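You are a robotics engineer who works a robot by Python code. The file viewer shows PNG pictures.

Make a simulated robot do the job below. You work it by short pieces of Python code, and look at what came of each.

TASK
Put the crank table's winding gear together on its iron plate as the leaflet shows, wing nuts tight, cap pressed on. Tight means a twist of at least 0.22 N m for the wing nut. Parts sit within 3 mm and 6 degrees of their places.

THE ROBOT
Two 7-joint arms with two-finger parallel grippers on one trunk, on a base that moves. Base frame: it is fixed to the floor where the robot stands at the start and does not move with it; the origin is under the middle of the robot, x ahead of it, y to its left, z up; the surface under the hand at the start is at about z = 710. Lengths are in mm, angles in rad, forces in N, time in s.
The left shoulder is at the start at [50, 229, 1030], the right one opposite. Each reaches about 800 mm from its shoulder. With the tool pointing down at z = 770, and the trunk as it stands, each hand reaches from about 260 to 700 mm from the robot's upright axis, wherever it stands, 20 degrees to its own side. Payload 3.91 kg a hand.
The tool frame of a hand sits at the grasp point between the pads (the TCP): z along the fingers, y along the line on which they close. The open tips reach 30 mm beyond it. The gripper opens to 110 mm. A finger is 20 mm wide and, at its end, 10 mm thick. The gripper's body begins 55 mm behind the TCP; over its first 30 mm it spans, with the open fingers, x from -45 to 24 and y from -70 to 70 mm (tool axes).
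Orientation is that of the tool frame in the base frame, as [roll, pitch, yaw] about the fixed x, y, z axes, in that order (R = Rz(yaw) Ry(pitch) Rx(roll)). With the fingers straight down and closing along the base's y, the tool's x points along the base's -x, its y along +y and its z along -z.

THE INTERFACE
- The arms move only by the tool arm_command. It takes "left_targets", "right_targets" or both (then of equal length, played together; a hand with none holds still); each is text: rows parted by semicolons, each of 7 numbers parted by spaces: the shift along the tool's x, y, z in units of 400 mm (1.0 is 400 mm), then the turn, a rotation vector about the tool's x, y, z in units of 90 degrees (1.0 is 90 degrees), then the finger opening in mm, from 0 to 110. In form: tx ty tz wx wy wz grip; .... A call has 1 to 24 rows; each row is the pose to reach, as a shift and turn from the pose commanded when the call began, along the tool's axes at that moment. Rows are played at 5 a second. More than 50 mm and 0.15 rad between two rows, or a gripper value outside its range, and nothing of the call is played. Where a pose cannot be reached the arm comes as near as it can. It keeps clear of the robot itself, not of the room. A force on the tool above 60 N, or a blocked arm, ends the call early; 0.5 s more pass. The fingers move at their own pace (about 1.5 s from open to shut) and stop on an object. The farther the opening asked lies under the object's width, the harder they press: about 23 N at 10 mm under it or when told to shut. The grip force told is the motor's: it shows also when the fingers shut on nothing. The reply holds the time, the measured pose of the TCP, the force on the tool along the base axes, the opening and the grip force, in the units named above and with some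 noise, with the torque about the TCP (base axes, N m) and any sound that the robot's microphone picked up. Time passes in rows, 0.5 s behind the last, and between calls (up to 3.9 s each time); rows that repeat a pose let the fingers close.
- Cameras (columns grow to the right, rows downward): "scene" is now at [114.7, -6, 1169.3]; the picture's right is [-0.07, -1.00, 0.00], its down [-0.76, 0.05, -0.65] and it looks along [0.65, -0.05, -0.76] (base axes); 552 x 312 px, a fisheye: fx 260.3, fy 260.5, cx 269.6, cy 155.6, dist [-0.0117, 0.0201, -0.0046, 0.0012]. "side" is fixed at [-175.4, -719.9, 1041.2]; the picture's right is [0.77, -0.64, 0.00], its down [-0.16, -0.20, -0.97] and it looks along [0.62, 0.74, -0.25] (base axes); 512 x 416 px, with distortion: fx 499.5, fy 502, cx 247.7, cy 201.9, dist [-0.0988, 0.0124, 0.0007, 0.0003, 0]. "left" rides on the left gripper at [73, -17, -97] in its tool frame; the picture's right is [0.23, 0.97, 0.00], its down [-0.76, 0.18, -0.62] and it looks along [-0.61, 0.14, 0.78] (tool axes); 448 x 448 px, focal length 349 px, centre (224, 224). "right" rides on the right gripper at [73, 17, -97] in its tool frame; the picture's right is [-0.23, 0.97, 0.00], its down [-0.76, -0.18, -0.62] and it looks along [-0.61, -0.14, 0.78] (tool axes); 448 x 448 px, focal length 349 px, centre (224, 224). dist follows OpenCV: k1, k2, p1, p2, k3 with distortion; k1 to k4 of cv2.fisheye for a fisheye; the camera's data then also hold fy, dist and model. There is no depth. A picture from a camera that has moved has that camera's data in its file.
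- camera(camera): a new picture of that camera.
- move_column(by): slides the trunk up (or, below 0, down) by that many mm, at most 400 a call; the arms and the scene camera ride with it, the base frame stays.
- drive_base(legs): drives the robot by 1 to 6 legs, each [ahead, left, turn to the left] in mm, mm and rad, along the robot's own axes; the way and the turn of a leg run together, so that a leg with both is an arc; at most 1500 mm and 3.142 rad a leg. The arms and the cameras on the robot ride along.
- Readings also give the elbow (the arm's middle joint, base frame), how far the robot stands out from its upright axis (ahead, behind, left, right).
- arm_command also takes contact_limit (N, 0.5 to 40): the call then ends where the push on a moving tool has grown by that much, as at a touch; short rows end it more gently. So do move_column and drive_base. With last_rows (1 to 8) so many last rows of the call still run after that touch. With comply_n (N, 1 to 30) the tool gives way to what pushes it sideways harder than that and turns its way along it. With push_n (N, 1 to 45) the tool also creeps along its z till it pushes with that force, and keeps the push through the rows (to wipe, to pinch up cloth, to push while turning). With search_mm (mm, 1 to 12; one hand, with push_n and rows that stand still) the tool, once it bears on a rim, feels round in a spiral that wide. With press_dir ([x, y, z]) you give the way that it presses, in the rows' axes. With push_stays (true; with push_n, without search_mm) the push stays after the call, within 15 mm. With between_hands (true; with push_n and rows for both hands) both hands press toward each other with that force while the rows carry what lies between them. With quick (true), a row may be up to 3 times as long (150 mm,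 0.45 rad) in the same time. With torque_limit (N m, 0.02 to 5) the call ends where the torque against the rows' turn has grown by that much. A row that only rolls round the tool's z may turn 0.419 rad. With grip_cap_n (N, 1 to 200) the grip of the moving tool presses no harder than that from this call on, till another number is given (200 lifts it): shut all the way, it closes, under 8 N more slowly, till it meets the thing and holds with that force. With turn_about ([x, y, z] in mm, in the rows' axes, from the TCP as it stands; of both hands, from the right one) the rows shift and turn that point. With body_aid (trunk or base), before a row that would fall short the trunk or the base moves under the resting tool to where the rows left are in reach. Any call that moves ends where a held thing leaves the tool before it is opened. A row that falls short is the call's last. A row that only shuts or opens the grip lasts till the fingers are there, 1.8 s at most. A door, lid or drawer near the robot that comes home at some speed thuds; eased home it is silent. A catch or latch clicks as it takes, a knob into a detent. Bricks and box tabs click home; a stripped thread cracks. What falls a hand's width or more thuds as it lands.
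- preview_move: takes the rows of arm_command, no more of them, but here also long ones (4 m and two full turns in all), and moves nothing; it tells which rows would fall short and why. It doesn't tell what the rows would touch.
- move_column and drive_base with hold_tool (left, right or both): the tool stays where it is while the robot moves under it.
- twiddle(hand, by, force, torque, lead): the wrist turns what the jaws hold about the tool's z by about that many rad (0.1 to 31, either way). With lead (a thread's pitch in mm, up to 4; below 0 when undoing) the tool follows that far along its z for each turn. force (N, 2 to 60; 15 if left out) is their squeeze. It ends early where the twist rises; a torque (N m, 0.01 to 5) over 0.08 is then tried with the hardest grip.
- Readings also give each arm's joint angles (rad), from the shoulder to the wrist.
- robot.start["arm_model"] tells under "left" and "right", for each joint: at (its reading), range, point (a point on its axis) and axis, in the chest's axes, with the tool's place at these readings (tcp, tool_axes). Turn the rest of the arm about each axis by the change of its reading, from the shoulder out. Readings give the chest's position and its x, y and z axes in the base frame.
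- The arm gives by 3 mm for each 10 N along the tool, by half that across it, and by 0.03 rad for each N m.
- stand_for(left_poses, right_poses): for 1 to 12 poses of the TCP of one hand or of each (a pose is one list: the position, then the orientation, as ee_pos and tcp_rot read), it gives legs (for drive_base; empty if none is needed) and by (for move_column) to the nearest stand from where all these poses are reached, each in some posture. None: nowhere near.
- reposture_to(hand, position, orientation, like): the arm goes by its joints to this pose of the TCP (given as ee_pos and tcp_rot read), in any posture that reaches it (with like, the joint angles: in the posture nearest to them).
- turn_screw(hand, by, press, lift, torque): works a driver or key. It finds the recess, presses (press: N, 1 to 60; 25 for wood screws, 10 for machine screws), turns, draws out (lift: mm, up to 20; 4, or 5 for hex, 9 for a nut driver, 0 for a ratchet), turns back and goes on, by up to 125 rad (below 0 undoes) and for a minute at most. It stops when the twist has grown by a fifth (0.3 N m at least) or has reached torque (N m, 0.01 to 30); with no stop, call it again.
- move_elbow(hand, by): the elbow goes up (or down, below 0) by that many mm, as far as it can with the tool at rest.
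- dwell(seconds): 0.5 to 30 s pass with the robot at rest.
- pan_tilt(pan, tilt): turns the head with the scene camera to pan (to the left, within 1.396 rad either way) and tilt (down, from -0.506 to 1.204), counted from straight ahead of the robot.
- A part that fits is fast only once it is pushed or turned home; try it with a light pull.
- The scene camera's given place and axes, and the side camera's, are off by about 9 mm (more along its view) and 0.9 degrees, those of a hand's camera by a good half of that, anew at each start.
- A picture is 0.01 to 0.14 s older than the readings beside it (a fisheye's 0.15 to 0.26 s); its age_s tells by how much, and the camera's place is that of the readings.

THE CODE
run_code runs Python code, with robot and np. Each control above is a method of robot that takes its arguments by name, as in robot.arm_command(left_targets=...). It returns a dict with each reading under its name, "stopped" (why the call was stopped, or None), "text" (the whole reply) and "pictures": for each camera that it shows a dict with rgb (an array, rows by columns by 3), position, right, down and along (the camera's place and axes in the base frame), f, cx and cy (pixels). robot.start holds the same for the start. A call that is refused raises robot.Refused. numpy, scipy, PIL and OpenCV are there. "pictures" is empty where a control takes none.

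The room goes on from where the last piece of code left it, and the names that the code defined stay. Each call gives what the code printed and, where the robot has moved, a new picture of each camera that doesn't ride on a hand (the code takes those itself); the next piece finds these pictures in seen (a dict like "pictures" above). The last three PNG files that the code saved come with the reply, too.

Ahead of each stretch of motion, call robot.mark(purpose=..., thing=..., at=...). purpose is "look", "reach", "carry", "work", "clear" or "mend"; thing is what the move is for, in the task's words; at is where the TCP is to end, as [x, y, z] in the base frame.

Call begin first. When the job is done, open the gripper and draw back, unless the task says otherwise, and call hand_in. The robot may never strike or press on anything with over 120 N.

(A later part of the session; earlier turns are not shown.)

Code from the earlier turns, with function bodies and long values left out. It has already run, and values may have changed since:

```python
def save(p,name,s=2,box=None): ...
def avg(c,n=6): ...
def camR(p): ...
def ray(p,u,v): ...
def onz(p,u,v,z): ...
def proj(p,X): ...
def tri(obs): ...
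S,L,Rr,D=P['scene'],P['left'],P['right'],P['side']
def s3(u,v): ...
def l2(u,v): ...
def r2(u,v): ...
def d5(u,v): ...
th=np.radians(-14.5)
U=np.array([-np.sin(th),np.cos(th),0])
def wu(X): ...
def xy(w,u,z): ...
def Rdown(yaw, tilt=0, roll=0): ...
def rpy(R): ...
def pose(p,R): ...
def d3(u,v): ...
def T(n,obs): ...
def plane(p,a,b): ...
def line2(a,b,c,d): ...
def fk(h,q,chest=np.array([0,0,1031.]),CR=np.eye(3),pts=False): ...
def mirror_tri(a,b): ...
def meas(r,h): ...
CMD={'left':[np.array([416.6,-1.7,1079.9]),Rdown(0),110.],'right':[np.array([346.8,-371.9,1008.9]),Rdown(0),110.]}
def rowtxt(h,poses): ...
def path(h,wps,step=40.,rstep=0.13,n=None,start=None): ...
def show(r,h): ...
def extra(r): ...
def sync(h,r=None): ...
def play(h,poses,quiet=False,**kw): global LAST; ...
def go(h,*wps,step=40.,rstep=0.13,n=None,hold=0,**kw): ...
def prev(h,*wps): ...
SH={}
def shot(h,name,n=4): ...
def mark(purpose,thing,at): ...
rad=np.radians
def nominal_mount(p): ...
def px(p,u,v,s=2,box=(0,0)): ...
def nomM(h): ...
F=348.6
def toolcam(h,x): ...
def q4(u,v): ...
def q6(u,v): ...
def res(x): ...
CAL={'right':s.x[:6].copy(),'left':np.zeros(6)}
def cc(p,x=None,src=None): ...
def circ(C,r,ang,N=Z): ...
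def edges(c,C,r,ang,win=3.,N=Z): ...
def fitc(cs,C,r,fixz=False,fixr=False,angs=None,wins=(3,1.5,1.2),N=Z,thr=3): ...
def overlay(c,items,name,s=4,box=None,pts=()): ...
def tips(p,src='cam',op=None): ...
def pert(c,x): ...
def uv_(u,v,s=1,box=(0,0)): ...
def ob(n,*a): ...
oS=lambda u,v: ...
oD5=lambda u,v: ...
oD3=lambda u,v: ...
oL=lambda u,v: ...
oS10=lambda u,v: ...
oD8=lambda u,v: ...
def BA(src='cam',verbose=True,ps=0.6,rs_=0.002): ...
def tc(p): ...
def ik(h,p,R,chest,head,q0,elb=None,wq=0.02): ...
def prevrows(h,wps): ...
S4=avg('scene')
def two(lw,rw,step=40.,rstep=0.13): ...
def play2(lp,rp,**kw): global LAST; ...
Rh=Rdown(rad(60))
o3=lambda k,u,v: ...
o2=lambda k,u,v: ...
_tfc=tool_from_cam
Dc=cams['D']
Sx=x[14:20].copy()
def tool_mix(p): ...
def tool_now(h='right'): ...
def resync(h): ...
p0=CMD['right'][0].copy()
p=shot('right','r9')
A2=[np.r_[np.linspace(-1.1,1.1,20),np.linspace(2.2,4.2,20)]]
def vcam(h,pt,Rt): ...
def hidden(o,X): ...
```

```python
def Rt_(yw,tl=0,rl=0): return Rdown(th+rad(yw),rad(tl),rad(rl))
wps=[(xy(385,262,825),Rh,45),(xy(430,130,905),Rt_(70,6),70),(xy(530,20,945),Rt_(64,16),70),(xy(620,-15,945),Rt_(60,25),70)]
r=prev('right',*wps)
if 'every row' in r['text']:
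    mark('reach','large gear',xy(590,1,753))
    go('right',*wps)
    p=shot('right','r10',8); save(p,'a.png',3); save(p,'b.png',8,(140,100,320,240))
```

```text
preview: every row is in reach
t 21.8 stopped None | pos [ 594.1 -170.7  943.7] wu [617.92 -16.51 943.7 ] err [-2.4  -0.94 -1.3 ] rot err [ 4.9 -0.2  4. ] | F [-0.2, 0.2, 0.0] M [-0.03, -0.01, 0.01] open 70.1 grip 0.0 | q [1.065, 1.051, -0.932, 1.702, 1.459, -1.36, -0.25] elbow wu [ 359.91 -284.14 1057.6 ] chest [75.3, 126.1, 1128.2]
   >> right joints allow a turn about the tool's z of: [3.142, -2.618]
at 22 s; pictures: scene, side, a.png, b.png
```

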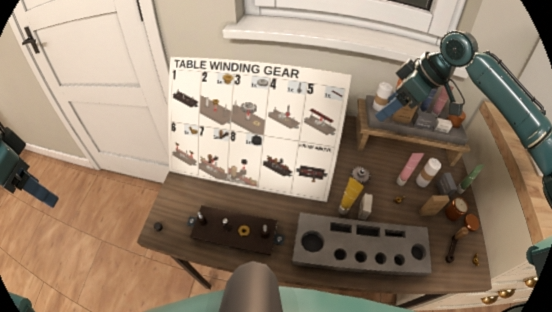

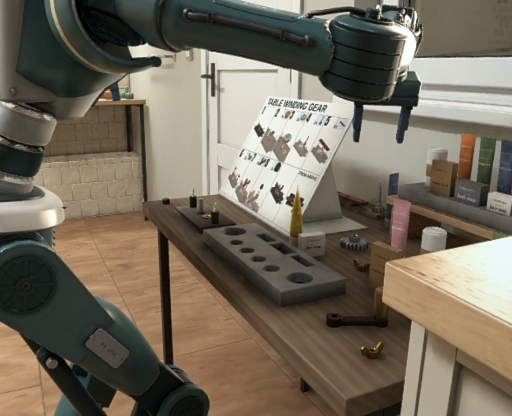

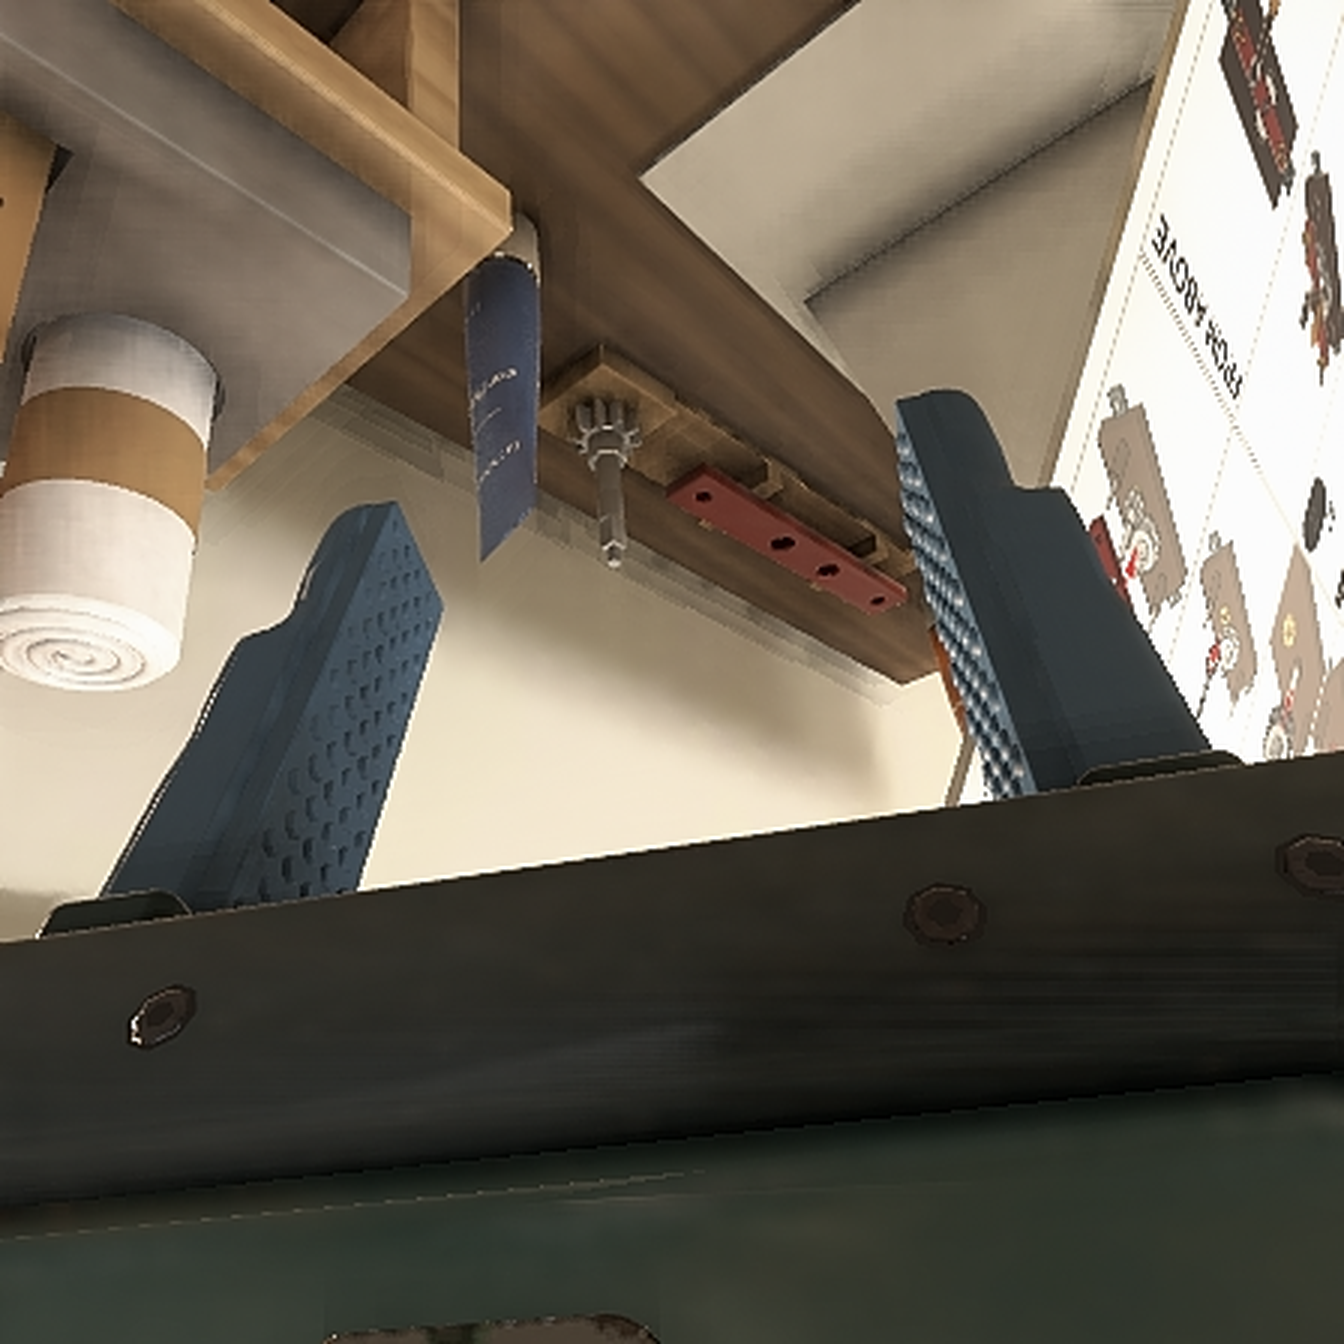

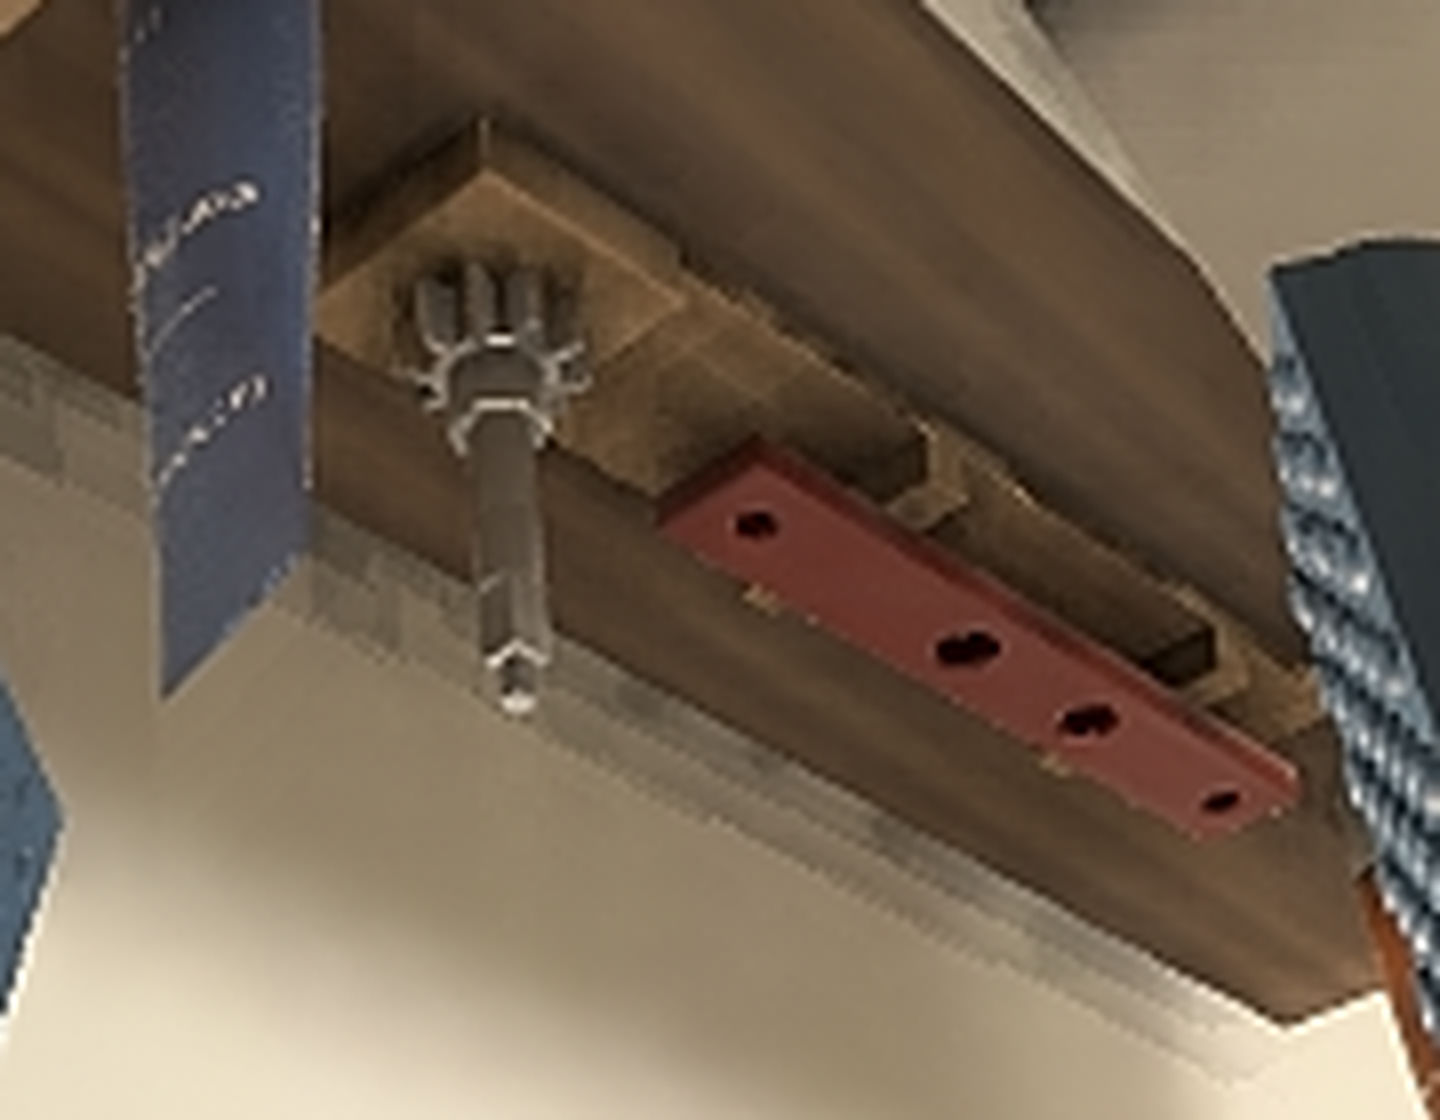

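```python
c10=cc('r10'); b8=lambda u,v:(c10,*uv_(u,v,8,(140,100))); d8=lambda u,v:(Dc,*uv_(u,v,8,(290,170))); a3=lambda u,v:(c10,*uv_(u,v,3)); dd3=lambda u,v:(Dc,*uv_(u,v,3))
T('shaft top',[b8(517,700),d8(722,103)])
T('block corner top',[b8(485,168),d8(703,368)])
T('bar corner front right',[b8(765,457),d8(570,268)])
T('bar corner back right',[b8(657,527),d8(628,260)])
T('foot',[a3(641,179),(Dc,*uv_(1185,738,5,(130,80)))])
T('tri base',[a3(805,302),d8(417,378)])
T('blue top a',[a3(482,562),d8(872,22)]);T('blue top b',[a3(533,515),d8(797,35)])
T('shelf corner',[a3(511,232),dd3(1160,590)])
T('white roll',[a3(82,655),dd3(1313,446)])
for z in (732,736):
    print(z,[wu(onz(*b8(*a),z)) for a in [(756,524),(968,648),(1088,720),(1220,801)]])
    print('  corners',[wu(onz(*b8(*a),z)) for a in [(765,457),(657,527),(1300,792),(1215,843)]])
    print('  rails',[wu(onz(*b8(*a),z-6)) for a in [(925,490),(970,505),(1215,675),(1250,690)]])
print('table back',wu(onz(*a3(903,685),710)),wu(onz(*a3(345,385),710)))
Sc=pert(S,Sx); S4c=pert(S4,Sx)
s1=lambda u,v:(S4c,u,v)
save(S4,'a.png',5,(150,0,480,130))
```

```text
shaft top [779.49 -52.23 792.72] wu [767.74 144.6  792.72] [0.1, 0.1]
block corner top [756.28 -67.31 720.45] wu [749.05 124.19 720.45] [1.0, 1.0]
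bar corner front right [778.65  -2.18 733.17] wu [754.39 192.85 733.17] [0.1, 0.1]
bar corner back right [802.63  -6.41 732.57] wu [778.67 194.76 732.57] [0.2, 0.2]
foot [684.69 -92.72 712.7 ] wu [686.1   81.67 712.7 ] [0.5, 0.5]
tri base [696.32 -12.99 715.84] wu [677.39 161.77 715.84] [0.8, 0.8]
blue top a [ 746.49 -121.49  831.52] wu [753.13  69.28 831.52] [0.3, 0.3]
blue top b [ 718.02 -118.06  831.01] wu [724.71  65.48 831.01] [0.7, 0.7]
shelf corner [ 659.6  -153.61  797.77] wu [677.05  16.43 797.77] [0.1, 0.1]
white roll [ 720.18 -222.24  898.09] wu [752.89 -34.84 898.09] [0.6, 0.6]
732 [array([767.74, 206.99, 732.  ]), array([766.1 , 264.75, 732.  ]), array([765.4 , 302.57, 732.  ]), array([764.93, 349.61, 732.  ])]
  corners [array([755.19, 194.23, 732.  ]), array([779.31, 195.22, 732.  ]), array([752.15, 359.36, 732.  ]), array([774.91, 364.02, 732.  ])]
  rails [array([747.32, 227.95, 726.  ]), array([744.65, 237.17, 726.  ]), array([744.82, 316.8 , 726.  ]), array([743.09, 326.77, 726.  ])]
736 [array([764.49, 202.46, 736.  ]), array([762.86, 259.38, 736.  ]), array([762.18, 296.64, 736.  ]), array([761.72, 342.99, 736.  ])]
  corners [array([752.12, 189.88, 736.  ]), array([775.89, 190.86, 736.  ]), array([749.12, 352.59, 736.  ]), array([771.55, 357.19, 736.  ])]
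  rails [array([744.43, 223.21, 730.  ]), array([741.8 , 232.31, 730.  ]), array([741.97, 310.79, 730.  ]), array([740.25, 320.62, 730.  ])]
table back [832.83 502.2  710.  ] [833.62  68.08 710.  ]
at 22 s; pictures: a.png
```

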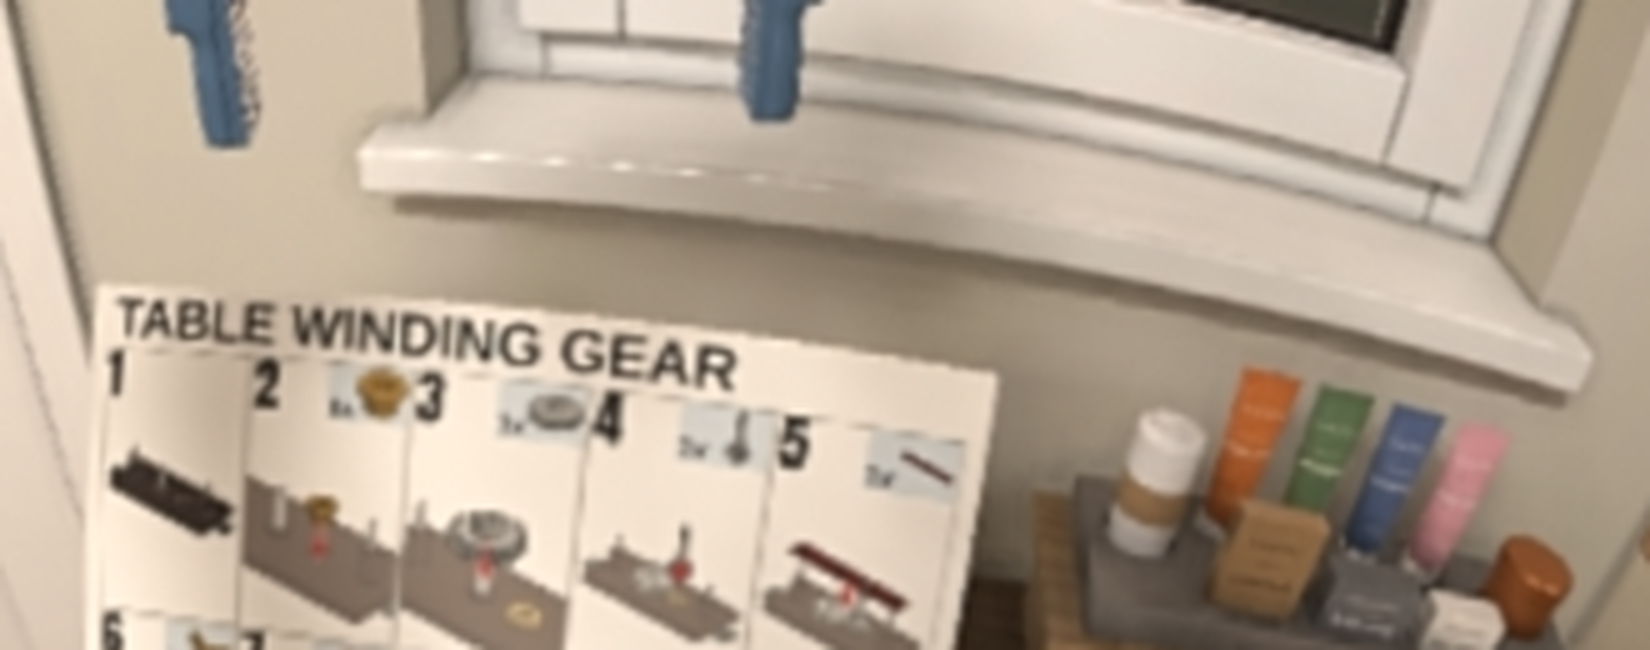

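```python
s5=lambda u,v:(S4c,*uv_(u,v,5,(150,0))); s6=lambda u,v:(Sc,*uv_(u,v,6,(180,0)))
T('sill L top',[s5(358,152),(Dc,*uv_(737,395,6,(210,30)))])
T('sill R top',[s5(1594,352),s6(1535,130)])
T('sill R bot',[s5(1578,392),s6(1522,187)])
T('wall corner L',[s5(425,118),(Dc,*uv_(330,572,6,(310,0)))])
T('leaf TR',[s5(998,374),s6(660,100)])
T('leaf TL',[s5(98,285),(Dc,*uv_(695,82,5,(130,80)))])
T('white roll',[s5(1172,425),a3(82,655)])
cl2=cc('l2')
for nm,a,z in [('table FL',(512,118),710),('table BL',(552,938),710),('door bottom',(1000,440),0),('door bottom',(1340,462),0),('frame',(775,415),0),('back leg',(595,373),0)]: print(nm,wu(onz(cl2,*uv_(*a,3),z)))
gy=75
wps=[(xy(598,-6,880),Rt_(gy-5,9),56),(xy(590,0,815),Rt_(gy),46)]
# clearance of the hand's body and camera to the leaflet's edge and the tubes
def hand_pts(p,R):
    B=[(x_,y_,z_) for x_ in (-25,24) for y_ in (-70,70) for z_ in (-55,-112)]+[(95,0,-100),(95,40,-100),(70,0,-78),(70,38,-78),(85,20,-130)]
    return np.array([wu(p+R@np.array(b)) for b in B])
print(hand_pts(xy(590,1,753),Rt_(gy)))
```

```text
sill L top [900.02 207.02 977.07] wu [819.52 425.78 977.07] [1.0, 1.0]
sill R top [ 727.05 -499.5   976.13] wu [ 828.96 -301.55  976.13] [0.5, 0.5]
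sill R bot [ 728.68 -504.31  945.73] wu [ 831.74 -305.8   945.73] [0.4, 0.4]
wall corner L [988.62 170.26 970.58] wu [914.5  412.37 970.58] [10.4, 10.4]
leaf TR [661.43 -82.31 968.88] wu [660.97  85.92 968.88] [0.8, 0.8]
leaf TL [769.5  326.26 973.94] wu [663.3  508.54 973.94] [0.2, 0.2]
white roll [ 731.85 -221.62  893.69] wu [764.03 -31.32 893.69] [1.8, 1.8]
table FL [286.12 518.53 710.  ]
table BL [832.13 512.52 710.  ]
door bottom [864.97 978.94   0.  ]
door bottom [ 869.49 1397.44    0.  ]
frame [847.59 704.05   0.  ]
back leg [804.97 489.68   0.  ]
[[664.09   7.03 808.  ]
 [664.09   7.03 865.  ]
 [528.86  43.27 808.  ]
 [528.86  43.27 865.  ]
 [651.4  -40.3  808.  ]
 [651.4  -40.3  865.  ]
 [516.17  -4.06 808.  ]
 [516.17  -4.06 865.  ]
 [565.41 -90.76 853.  ]
 [526.78 -80.41 853.  ]
 [571.88 -66.61 831.  ]
 [535.18 -56.78 831.  ]
 [548.68 -75.93 883.  ]]
at 22 s; pictures: none, as the robot has not moved
```

```python
gy=78; Rg=Rt_(gy)
wps=[(xy(600,-6,885),Rt_(gy-7,10),56),(xy(590.5,2,800),Rg,46)]
r=prev('right',*wps)
if 'every row' in r['text']:
    mark('reach','large gear',xy(590,1,753))
    go('right',*wps,step=30)
    p=shot('right','r11',6); save(p,'a.png',3); save(p,'b.png',8,(140,60,300,210)); print(tool_mix(p)[0],_tfc(p)[0],CMD['right'][0])
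```

```text
preview: every row is in reach
t 23.7 stopped None | pos [ 570.9 -146.3  799.5] wu [589.35   1.3  799.5 ] err [-1.29 -0.39 -0.5 ] rot err [5.2 1.4 3.3] | F [0.7, -0.9, 0.2] M [0.0, 0.05, -0.01] open 45.8 grip 0.0 | q [1.028, 0.808, -1.211, 1.52, 1.213, -1.504, -0.456] elbow wu [ 392.21 -223.72 1015.4 ] chest [75.4, 126.2, 1128.4]
   >> right joints allow a turn about the tool's z of: [3.84, -2.618]
[ 571.12 -146.18  799.41] [ 571.8  -145.8   799.13] [ 572.19 -145.91  800.  ]
at 24 s; pictures: scene, side, a.png, b.png
```

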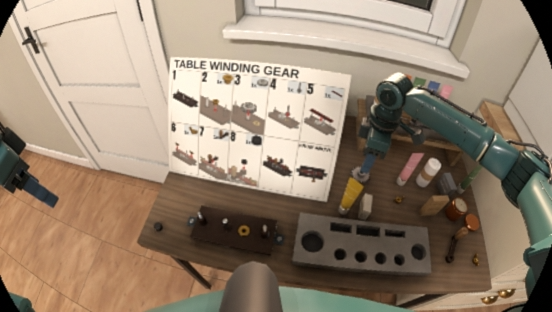

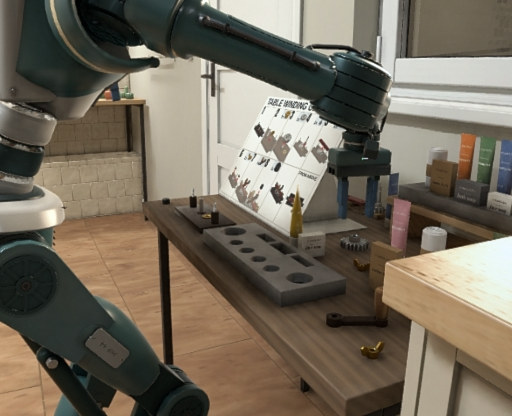

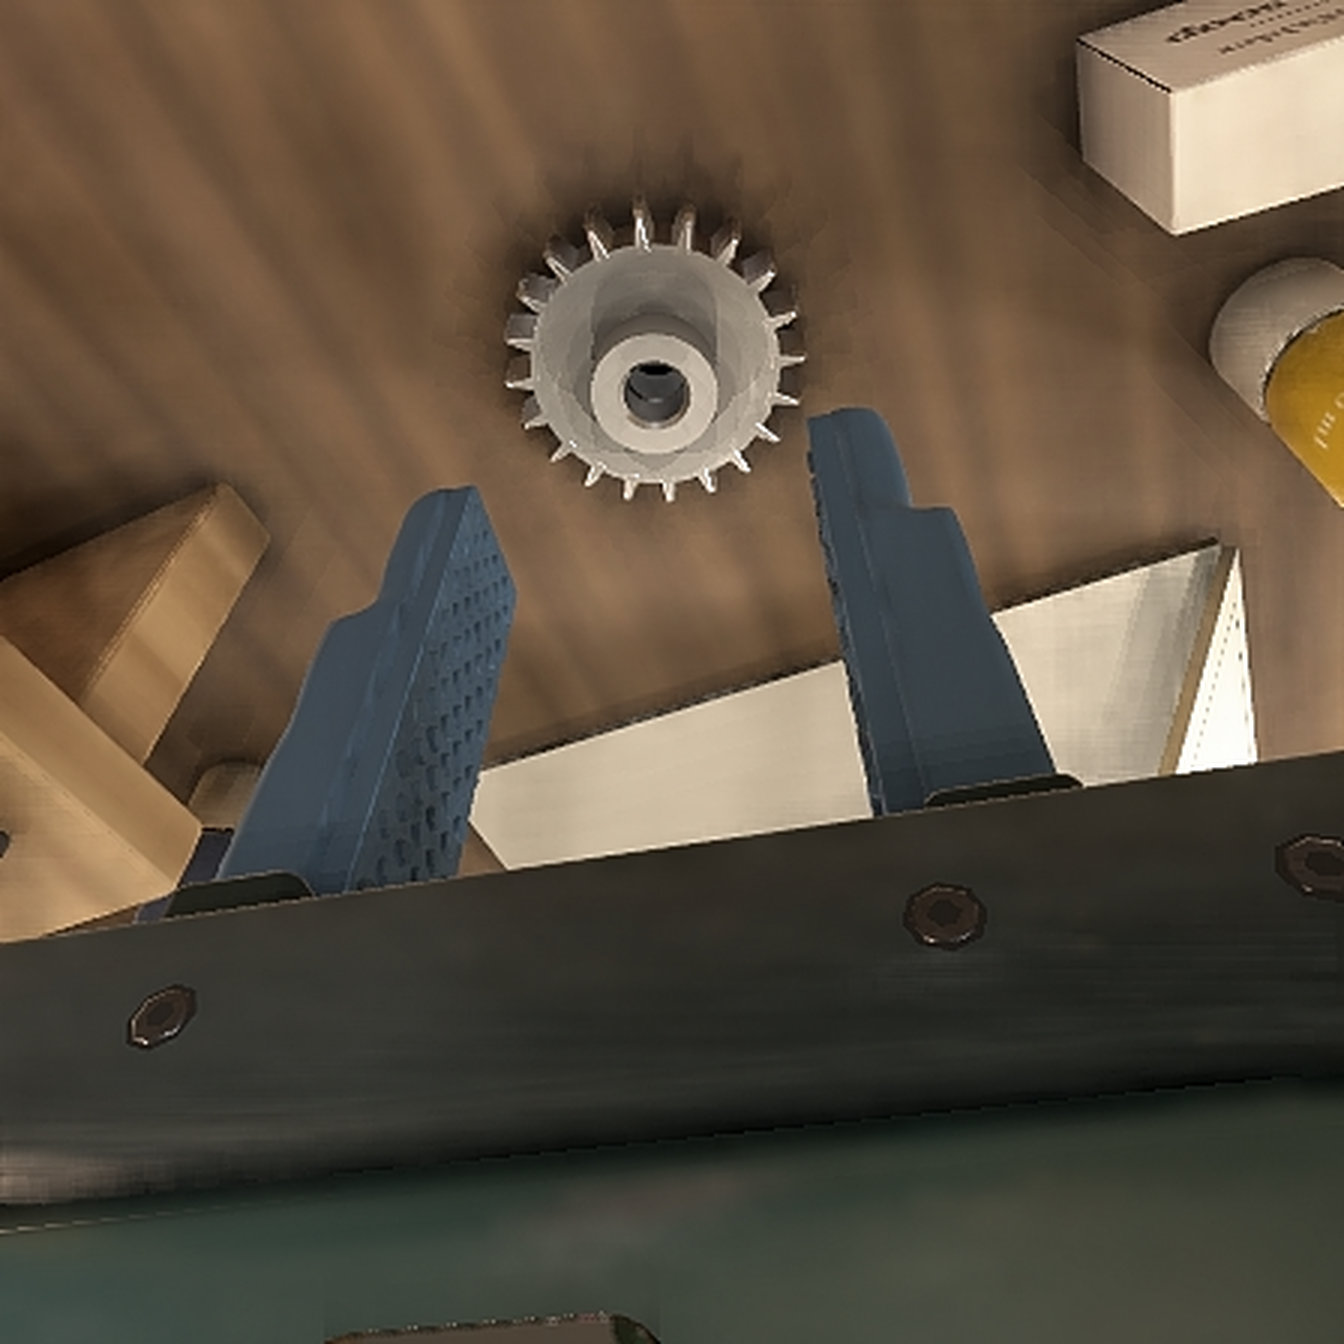

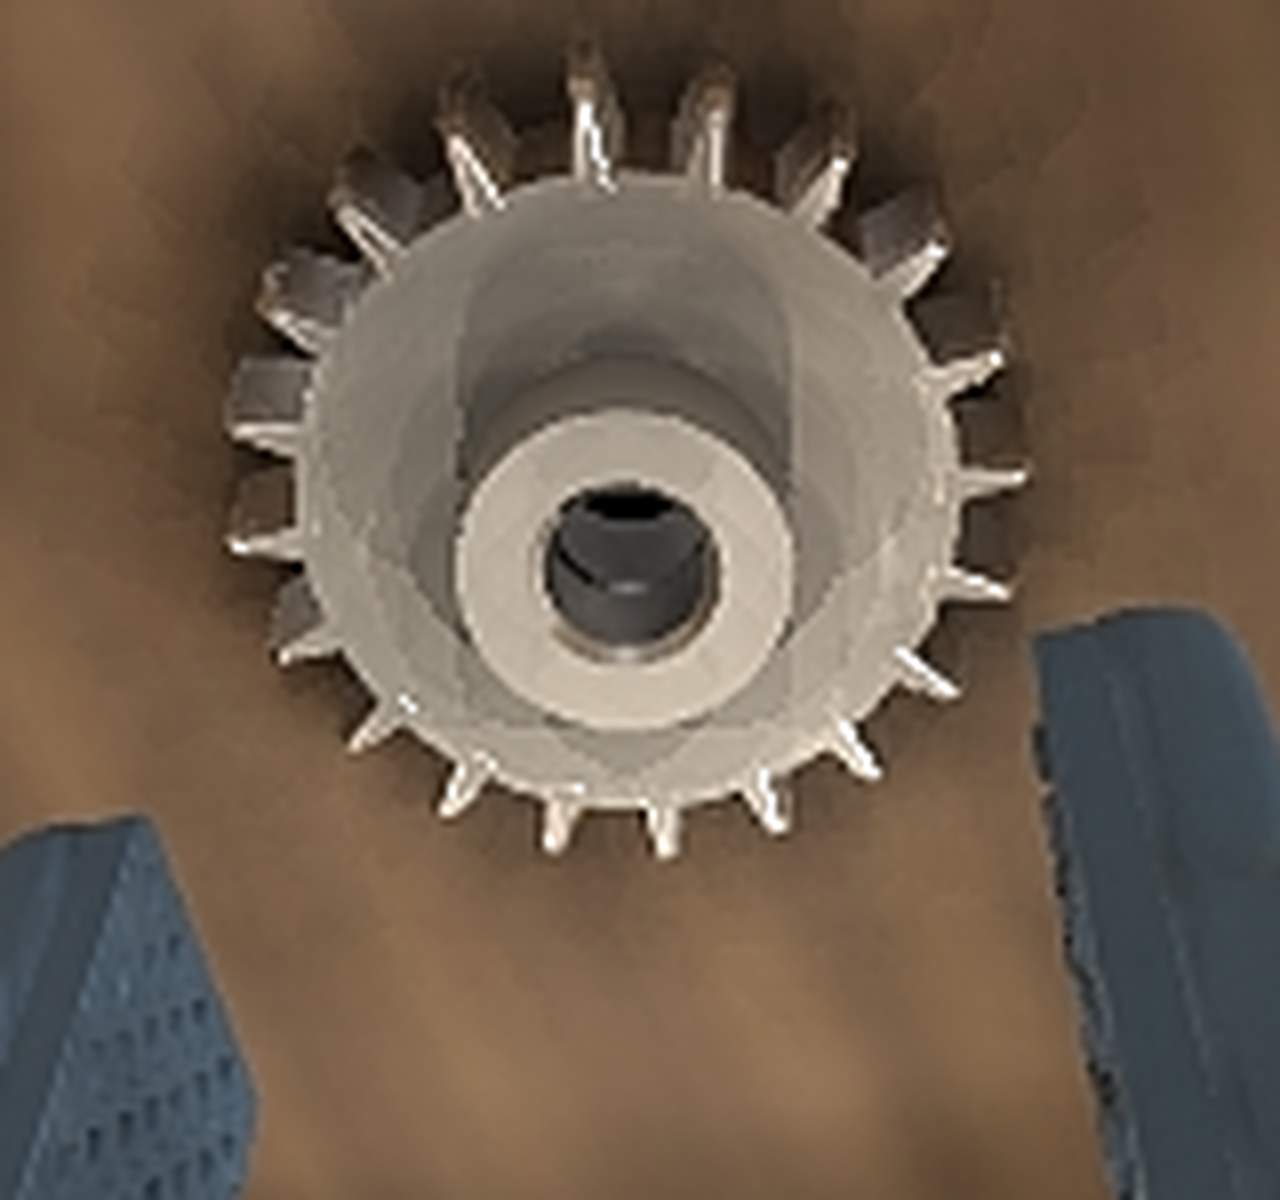

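```python
c11=cc('r11')
for z in (730,732,734): print('hub',fitc([c11],onz(c11,*uv_(626,570,8,(140,60)),z),11,fixz=True))
for z in (720,722,724): print('disc',fitc([c11],onz(c11,*uv_(627,500,8,(140,60)),z),23,fixz=True))
T('hub',[(c11,*uv_(626,572,8,(140,60))),(Dc,*uv_(516,523,8,(290,170)))])
# base outline of a tooth on the table
print(onz(c11,*uv_(580,40,8,(140,60)),710),onz(c11,*uv_(583,100,8,(140,60)),722))
```

```text
hub (array([ 571.43, -146.44,  730.  ,   11.03]), 0.04802219269649474)
hub (array([ 570.83, -147.12,  732.  ,   10.91]), 0.02257678692635661)
hub (array([ 570.22, -147.79,  734.  ,   10.77]), 0.012043742784455472)
disc (array([ 571.45, -146.46,  720.  ,   22.67]), 0.10626112421797623)
disc (array([ 570.89, -147.1 ,  722.  ,   22.42]), 0.10611107884320782)
disc (array([ 570.31, -147.73,  724.  ,   22.17]), 0.11066624767593675)
hub [ 570.02 -147.22  733.03] wu [588.73   0.19 733.03] [0.4, 0.4]
[ 556.32 -169.85  710.  ] [ 556.11 -169.24  722.  ]
at 24 s; pictures: none, as the robot has not moved
```

```python
off=CMD['right'][0]-tool_mix(SH['r11'])[0]
tgt=np.array([570.8,-147.2,754.0])+off
ps=path('right',[(tgt,Rg,34)],step=16)
r=play('right',ps+[(tgt,Rg,8)])
p=shot('right','r12'); save(p,'a.png',6,(130,80,310,260))
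if 19<r['right_opening']<23 and abs(r['right_force'][2])<8:
    mark('carry','large gear',xy(384,303.5,770))
    Ra=Rdown(rad(60))
    wps=[(tgt+[-1,0,50],Rg,8),(xy(575,0,885),Rg,8),(xy(490,30,905),Rg,8),(xy(400,170,880),Ra,8),(xy(384,275,850),Ra,8),(xy(384.5,303.5,830),Ra,8)]
    if 'every row' in prev('right',*wps)['text']:
        go('right',*wps)
        p=shot('right','r13',6); save(p,'b.png',3)
```

```text
t 25.9 stopped None | pos [ 571.2 -147.1  754.5] wu [589.84   0.6  754.5 ] err [-0.67 -0.16 -0.09] rot err [3.4 2.3 3.3] | F [-0.5, -0.4, -0.1] M [-0.03, -0.07, 0.01] open 20.4 grip 23.1 | q [0.962, 0.77, -1.234, 1.442, 1.164, -1.414, -0.483] elbow wu [ 386.97 -214.24  999.2 ] chest [75.4, 126.1, 1128.4]
   >> right joints allow a turn about the tool's z of: [4.538, -2.443]
preview: every row is in reach
t 29.2 stopped None | pos [447.5 197.4 830.6] wu [383.82 303.16 830.6 ] err [-0.74 -0.16  0.6 ] rot err [-0.4  3.2  3.4] | F [0.0, 0.5, -2.0] M [-0.02, -0.02, 0.02] open 20.4 grip 23.4 | q [1.134, 0.049, -1.449, 1.599, 1.14, -1.672, 0.449] elbow wu [419.8    2.69 996.2 ] chest [75.5, 126.2, 1127.7]
   >> right joints allow a turn about the tool's z of: [2.793, -3.491]
at 29 s; pictures: scene, side, a.png, b.png
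```

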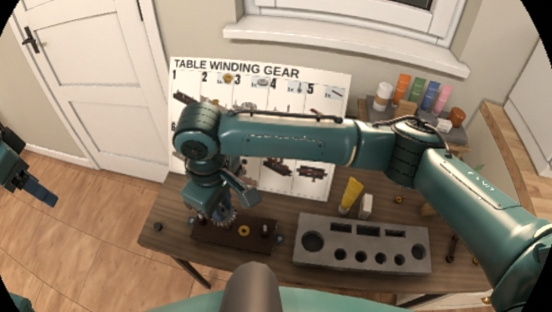

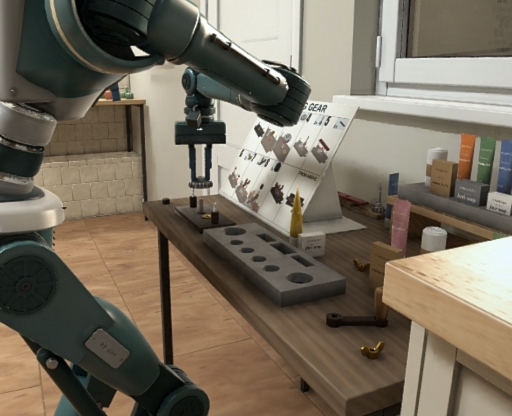

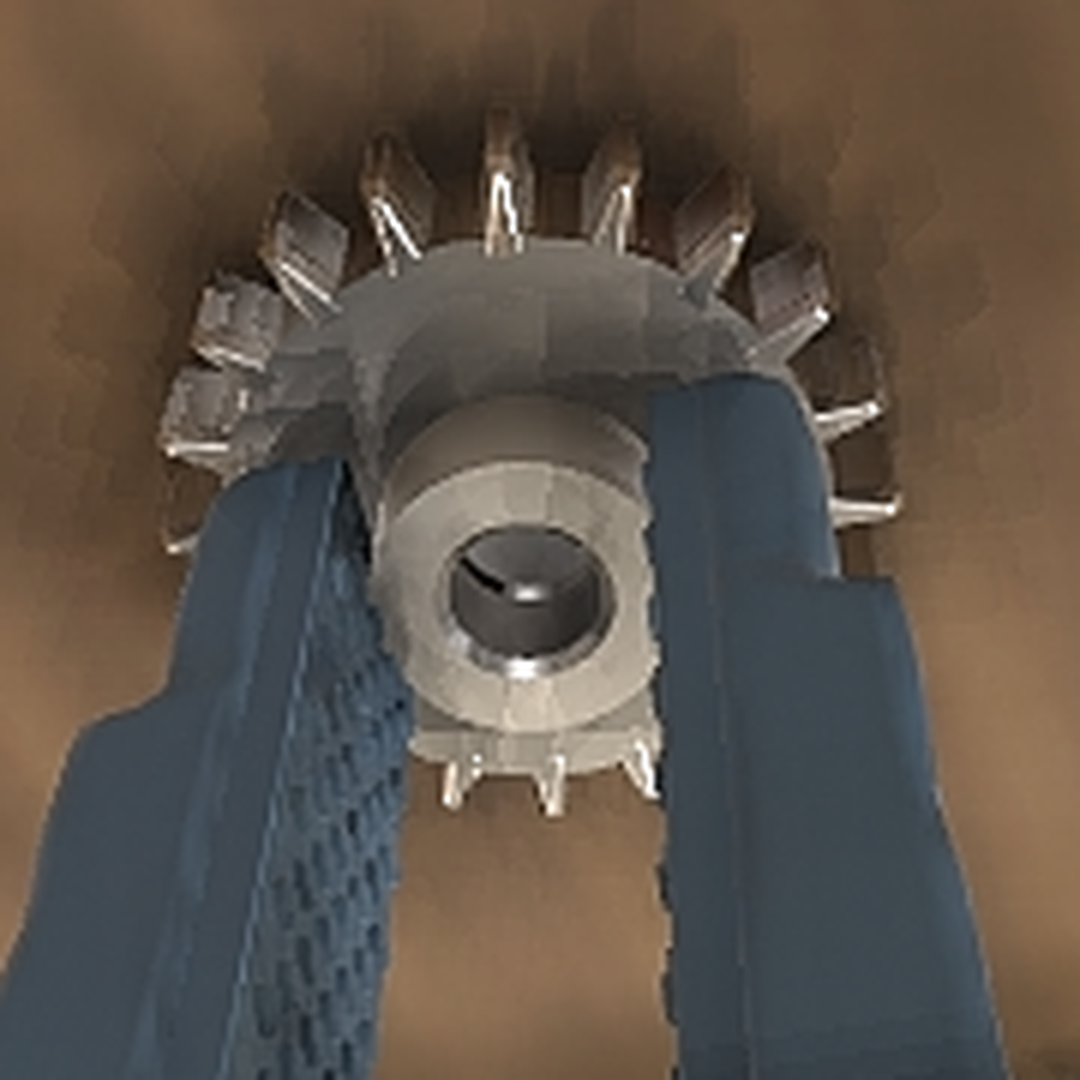

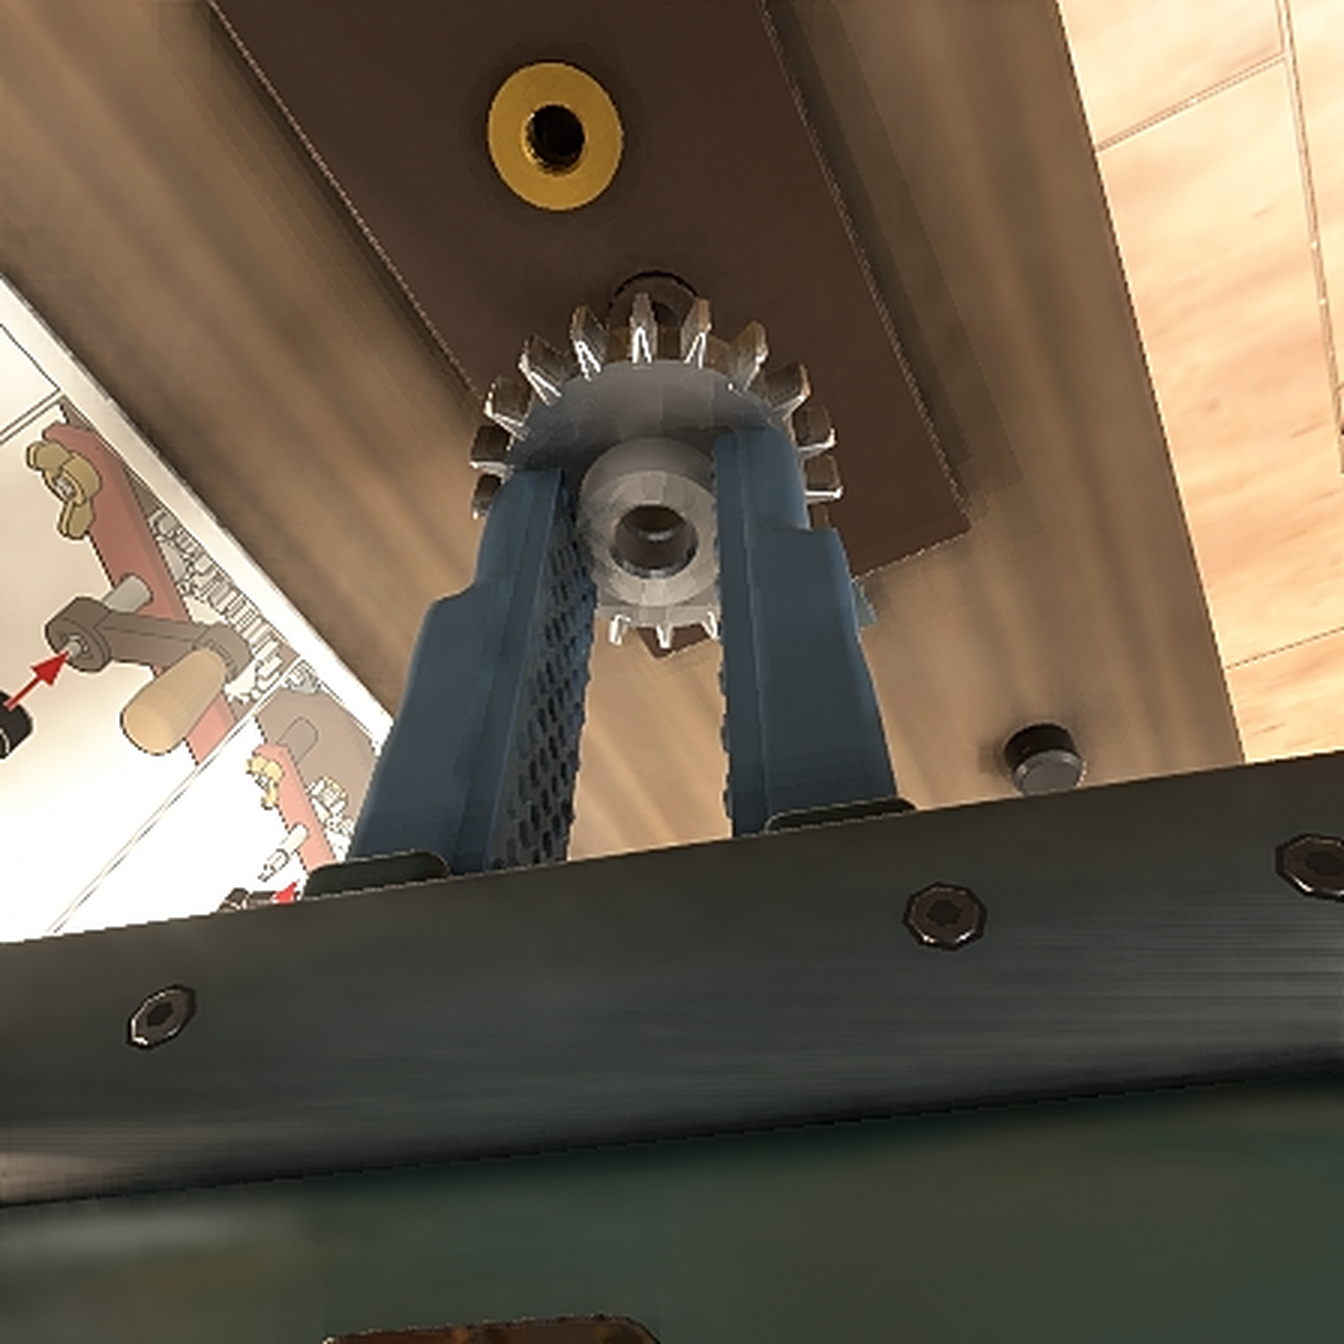

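```python
c13=cc('r13'); c9=cc('r9'); ct=tc('r13')
for k in ('r12','r13'):
    ct=tc(k); X=onz(ct,*uv_(525,595,6,(130,80)),22.4); print(k,fitc([ct],X,11,fixz=True,angs=A2),fitc([ct],X,6,fixz=True,wins=(1.5,1)))
gt,_=fitc([ct],X,11,fixz=True,angs=A2)
b13,e=fitc([c13],[437.8,160.3,725.7],12,fixz=True,wins=(4,2,1.2)); b9,e9=fitc([c9],[437.8,160.3,725.7],12,fixz=True); print('bush',b13,e,b9,e9,wu(b13[:3]),wu(b9[:3]))
T('bush',[(c13,*proj(c13,b13[:3])),(c9,*proj(c9,b9[:3]))])
for dd in (38.0,):
    A=b13[:3]+dd*U; overlay(c13,[np.r_[A[:2],725.7,9],np.r_[A[:2],723.2,9]],'a.png',16,(190,80,250,130))
    A9=b9[:3]+dd*U; overlay(c9,[np.r_[A9[:2],725.7,9],np.r_[A9[:2],723.2,9],np.r_[A9[:2],758.5,4],np.r_[A9[:2],757,5]],'b.png',14,(220,195,280,285))
```

```text
r12 (array([-0.22,  0.07, 22.4 , 10.93]), 0.051663718459578636) (array([ 0.29,  0.65, 22.4 ,  5.7 ]), 0.1391318449081898)
r13 (array([-0.24,  0.06, 22.4 , 10.92]), 0.05003801753330003) (array([-0.48,  0.08, 22.4 ,  6.17]), 0.10205452196286185)
bush [438.36 159.65 725.7   12.07] 0.00865918212902949 [438.15 160.01 725.7   12.07] 0.08037566031814752 [384.42 264.32 725.7 ] [384.13 264.62 725.7 ]
bush [438.06 159.68 726.34] wu [384.12 264.27 726.34] [0.2, 0.2]
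at 29 s; pictures: a.png, b.png
```

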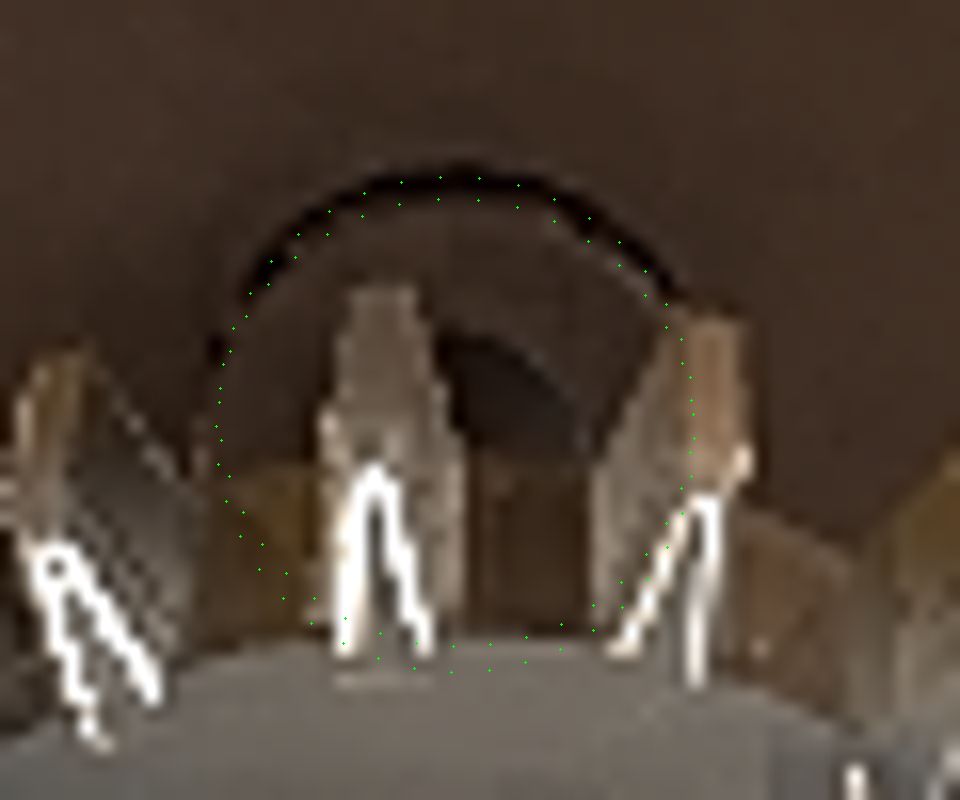

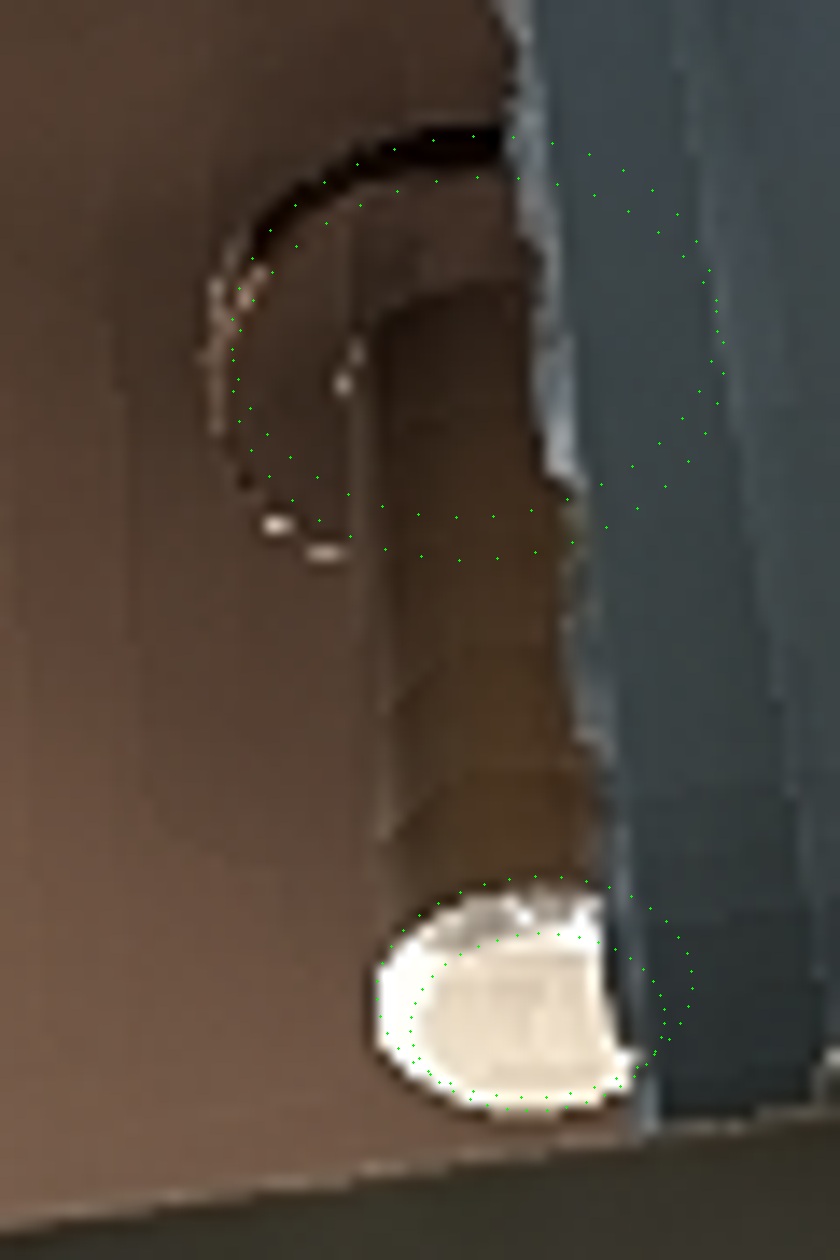

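```python
AX=b13[:3]+38.3*U; pt,Rt=tool_mix(SH['r13']); gw=pt+Rt@(gt[:3]+[0,0,22]); d=AX-gw; print(AX,gw,d)
tg=CMD['right'][0]+[d[0],d[1],0]
ps=path('right',[([tg[0],tg[1],808],Ra,8)],step=12)
play('right',ps)
r=go('right',([tg[0],tg[1],767],Ra,8),step=4,contact_limit=6)
p=shot('right','r14'); save(p,'a.png',3)
```

```text
[447.95 196.73 725.7 ] [447.17 197.48 786.1 ] [  0.78  -0.76 -60.4 ]
t 30.3 stopped None | pos [448.2 196.2 808.6] wu [384.8  302.17 808.6 ] err [-0.82 -0.61  0.6 ] rot err [-0.4  3.2  3.4] | F [-0.3, 0.4, -1.5] M [0.01, 0.0, -0.01] open 20.4 grip 23.4 | q [1.103, 0.054, -1.475, 1.573, 1.108, -1.632, 0.429] elbow wu [418.07   3.38 991.  ] chest [75.5, 126.1, 1127.7]
   >> right joints allow a turn about the tool's z of: [2.967, -3.491]
t 33.4 stopped stopped in row 12 (right hand): the force on the tool changed by as much as was asked; the commanded pose now lies on the row's line, as far along as the tool got | pos [446.8 198.1 770.6] wu [382.97 303.66 770.6 ] err [-2.22  1.29  3.6 ] rot err [-0.4  3.2  3.4] | F [-0.5, -0.3, -0.1] M [-0.01, -0.02, -0.01] open 20.4 grip 22.8 | q [1.049, 0.047, -1.517, 1.508, 1.052, -1.562, 0.398] elbow wu [406.27   7.46 972.8 ] chest [75.4, 126.1, 1127.7]
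   >> right joints allow a turn about the tool's z of: [2.967, -3.491]
   >> stopped in row 12 (right hand): the force on the tool changed by as much as was asked; the commanded pose now lies on the row's line, as far along as the tool got
at 33 s; pictures: scene, side, a.png
```

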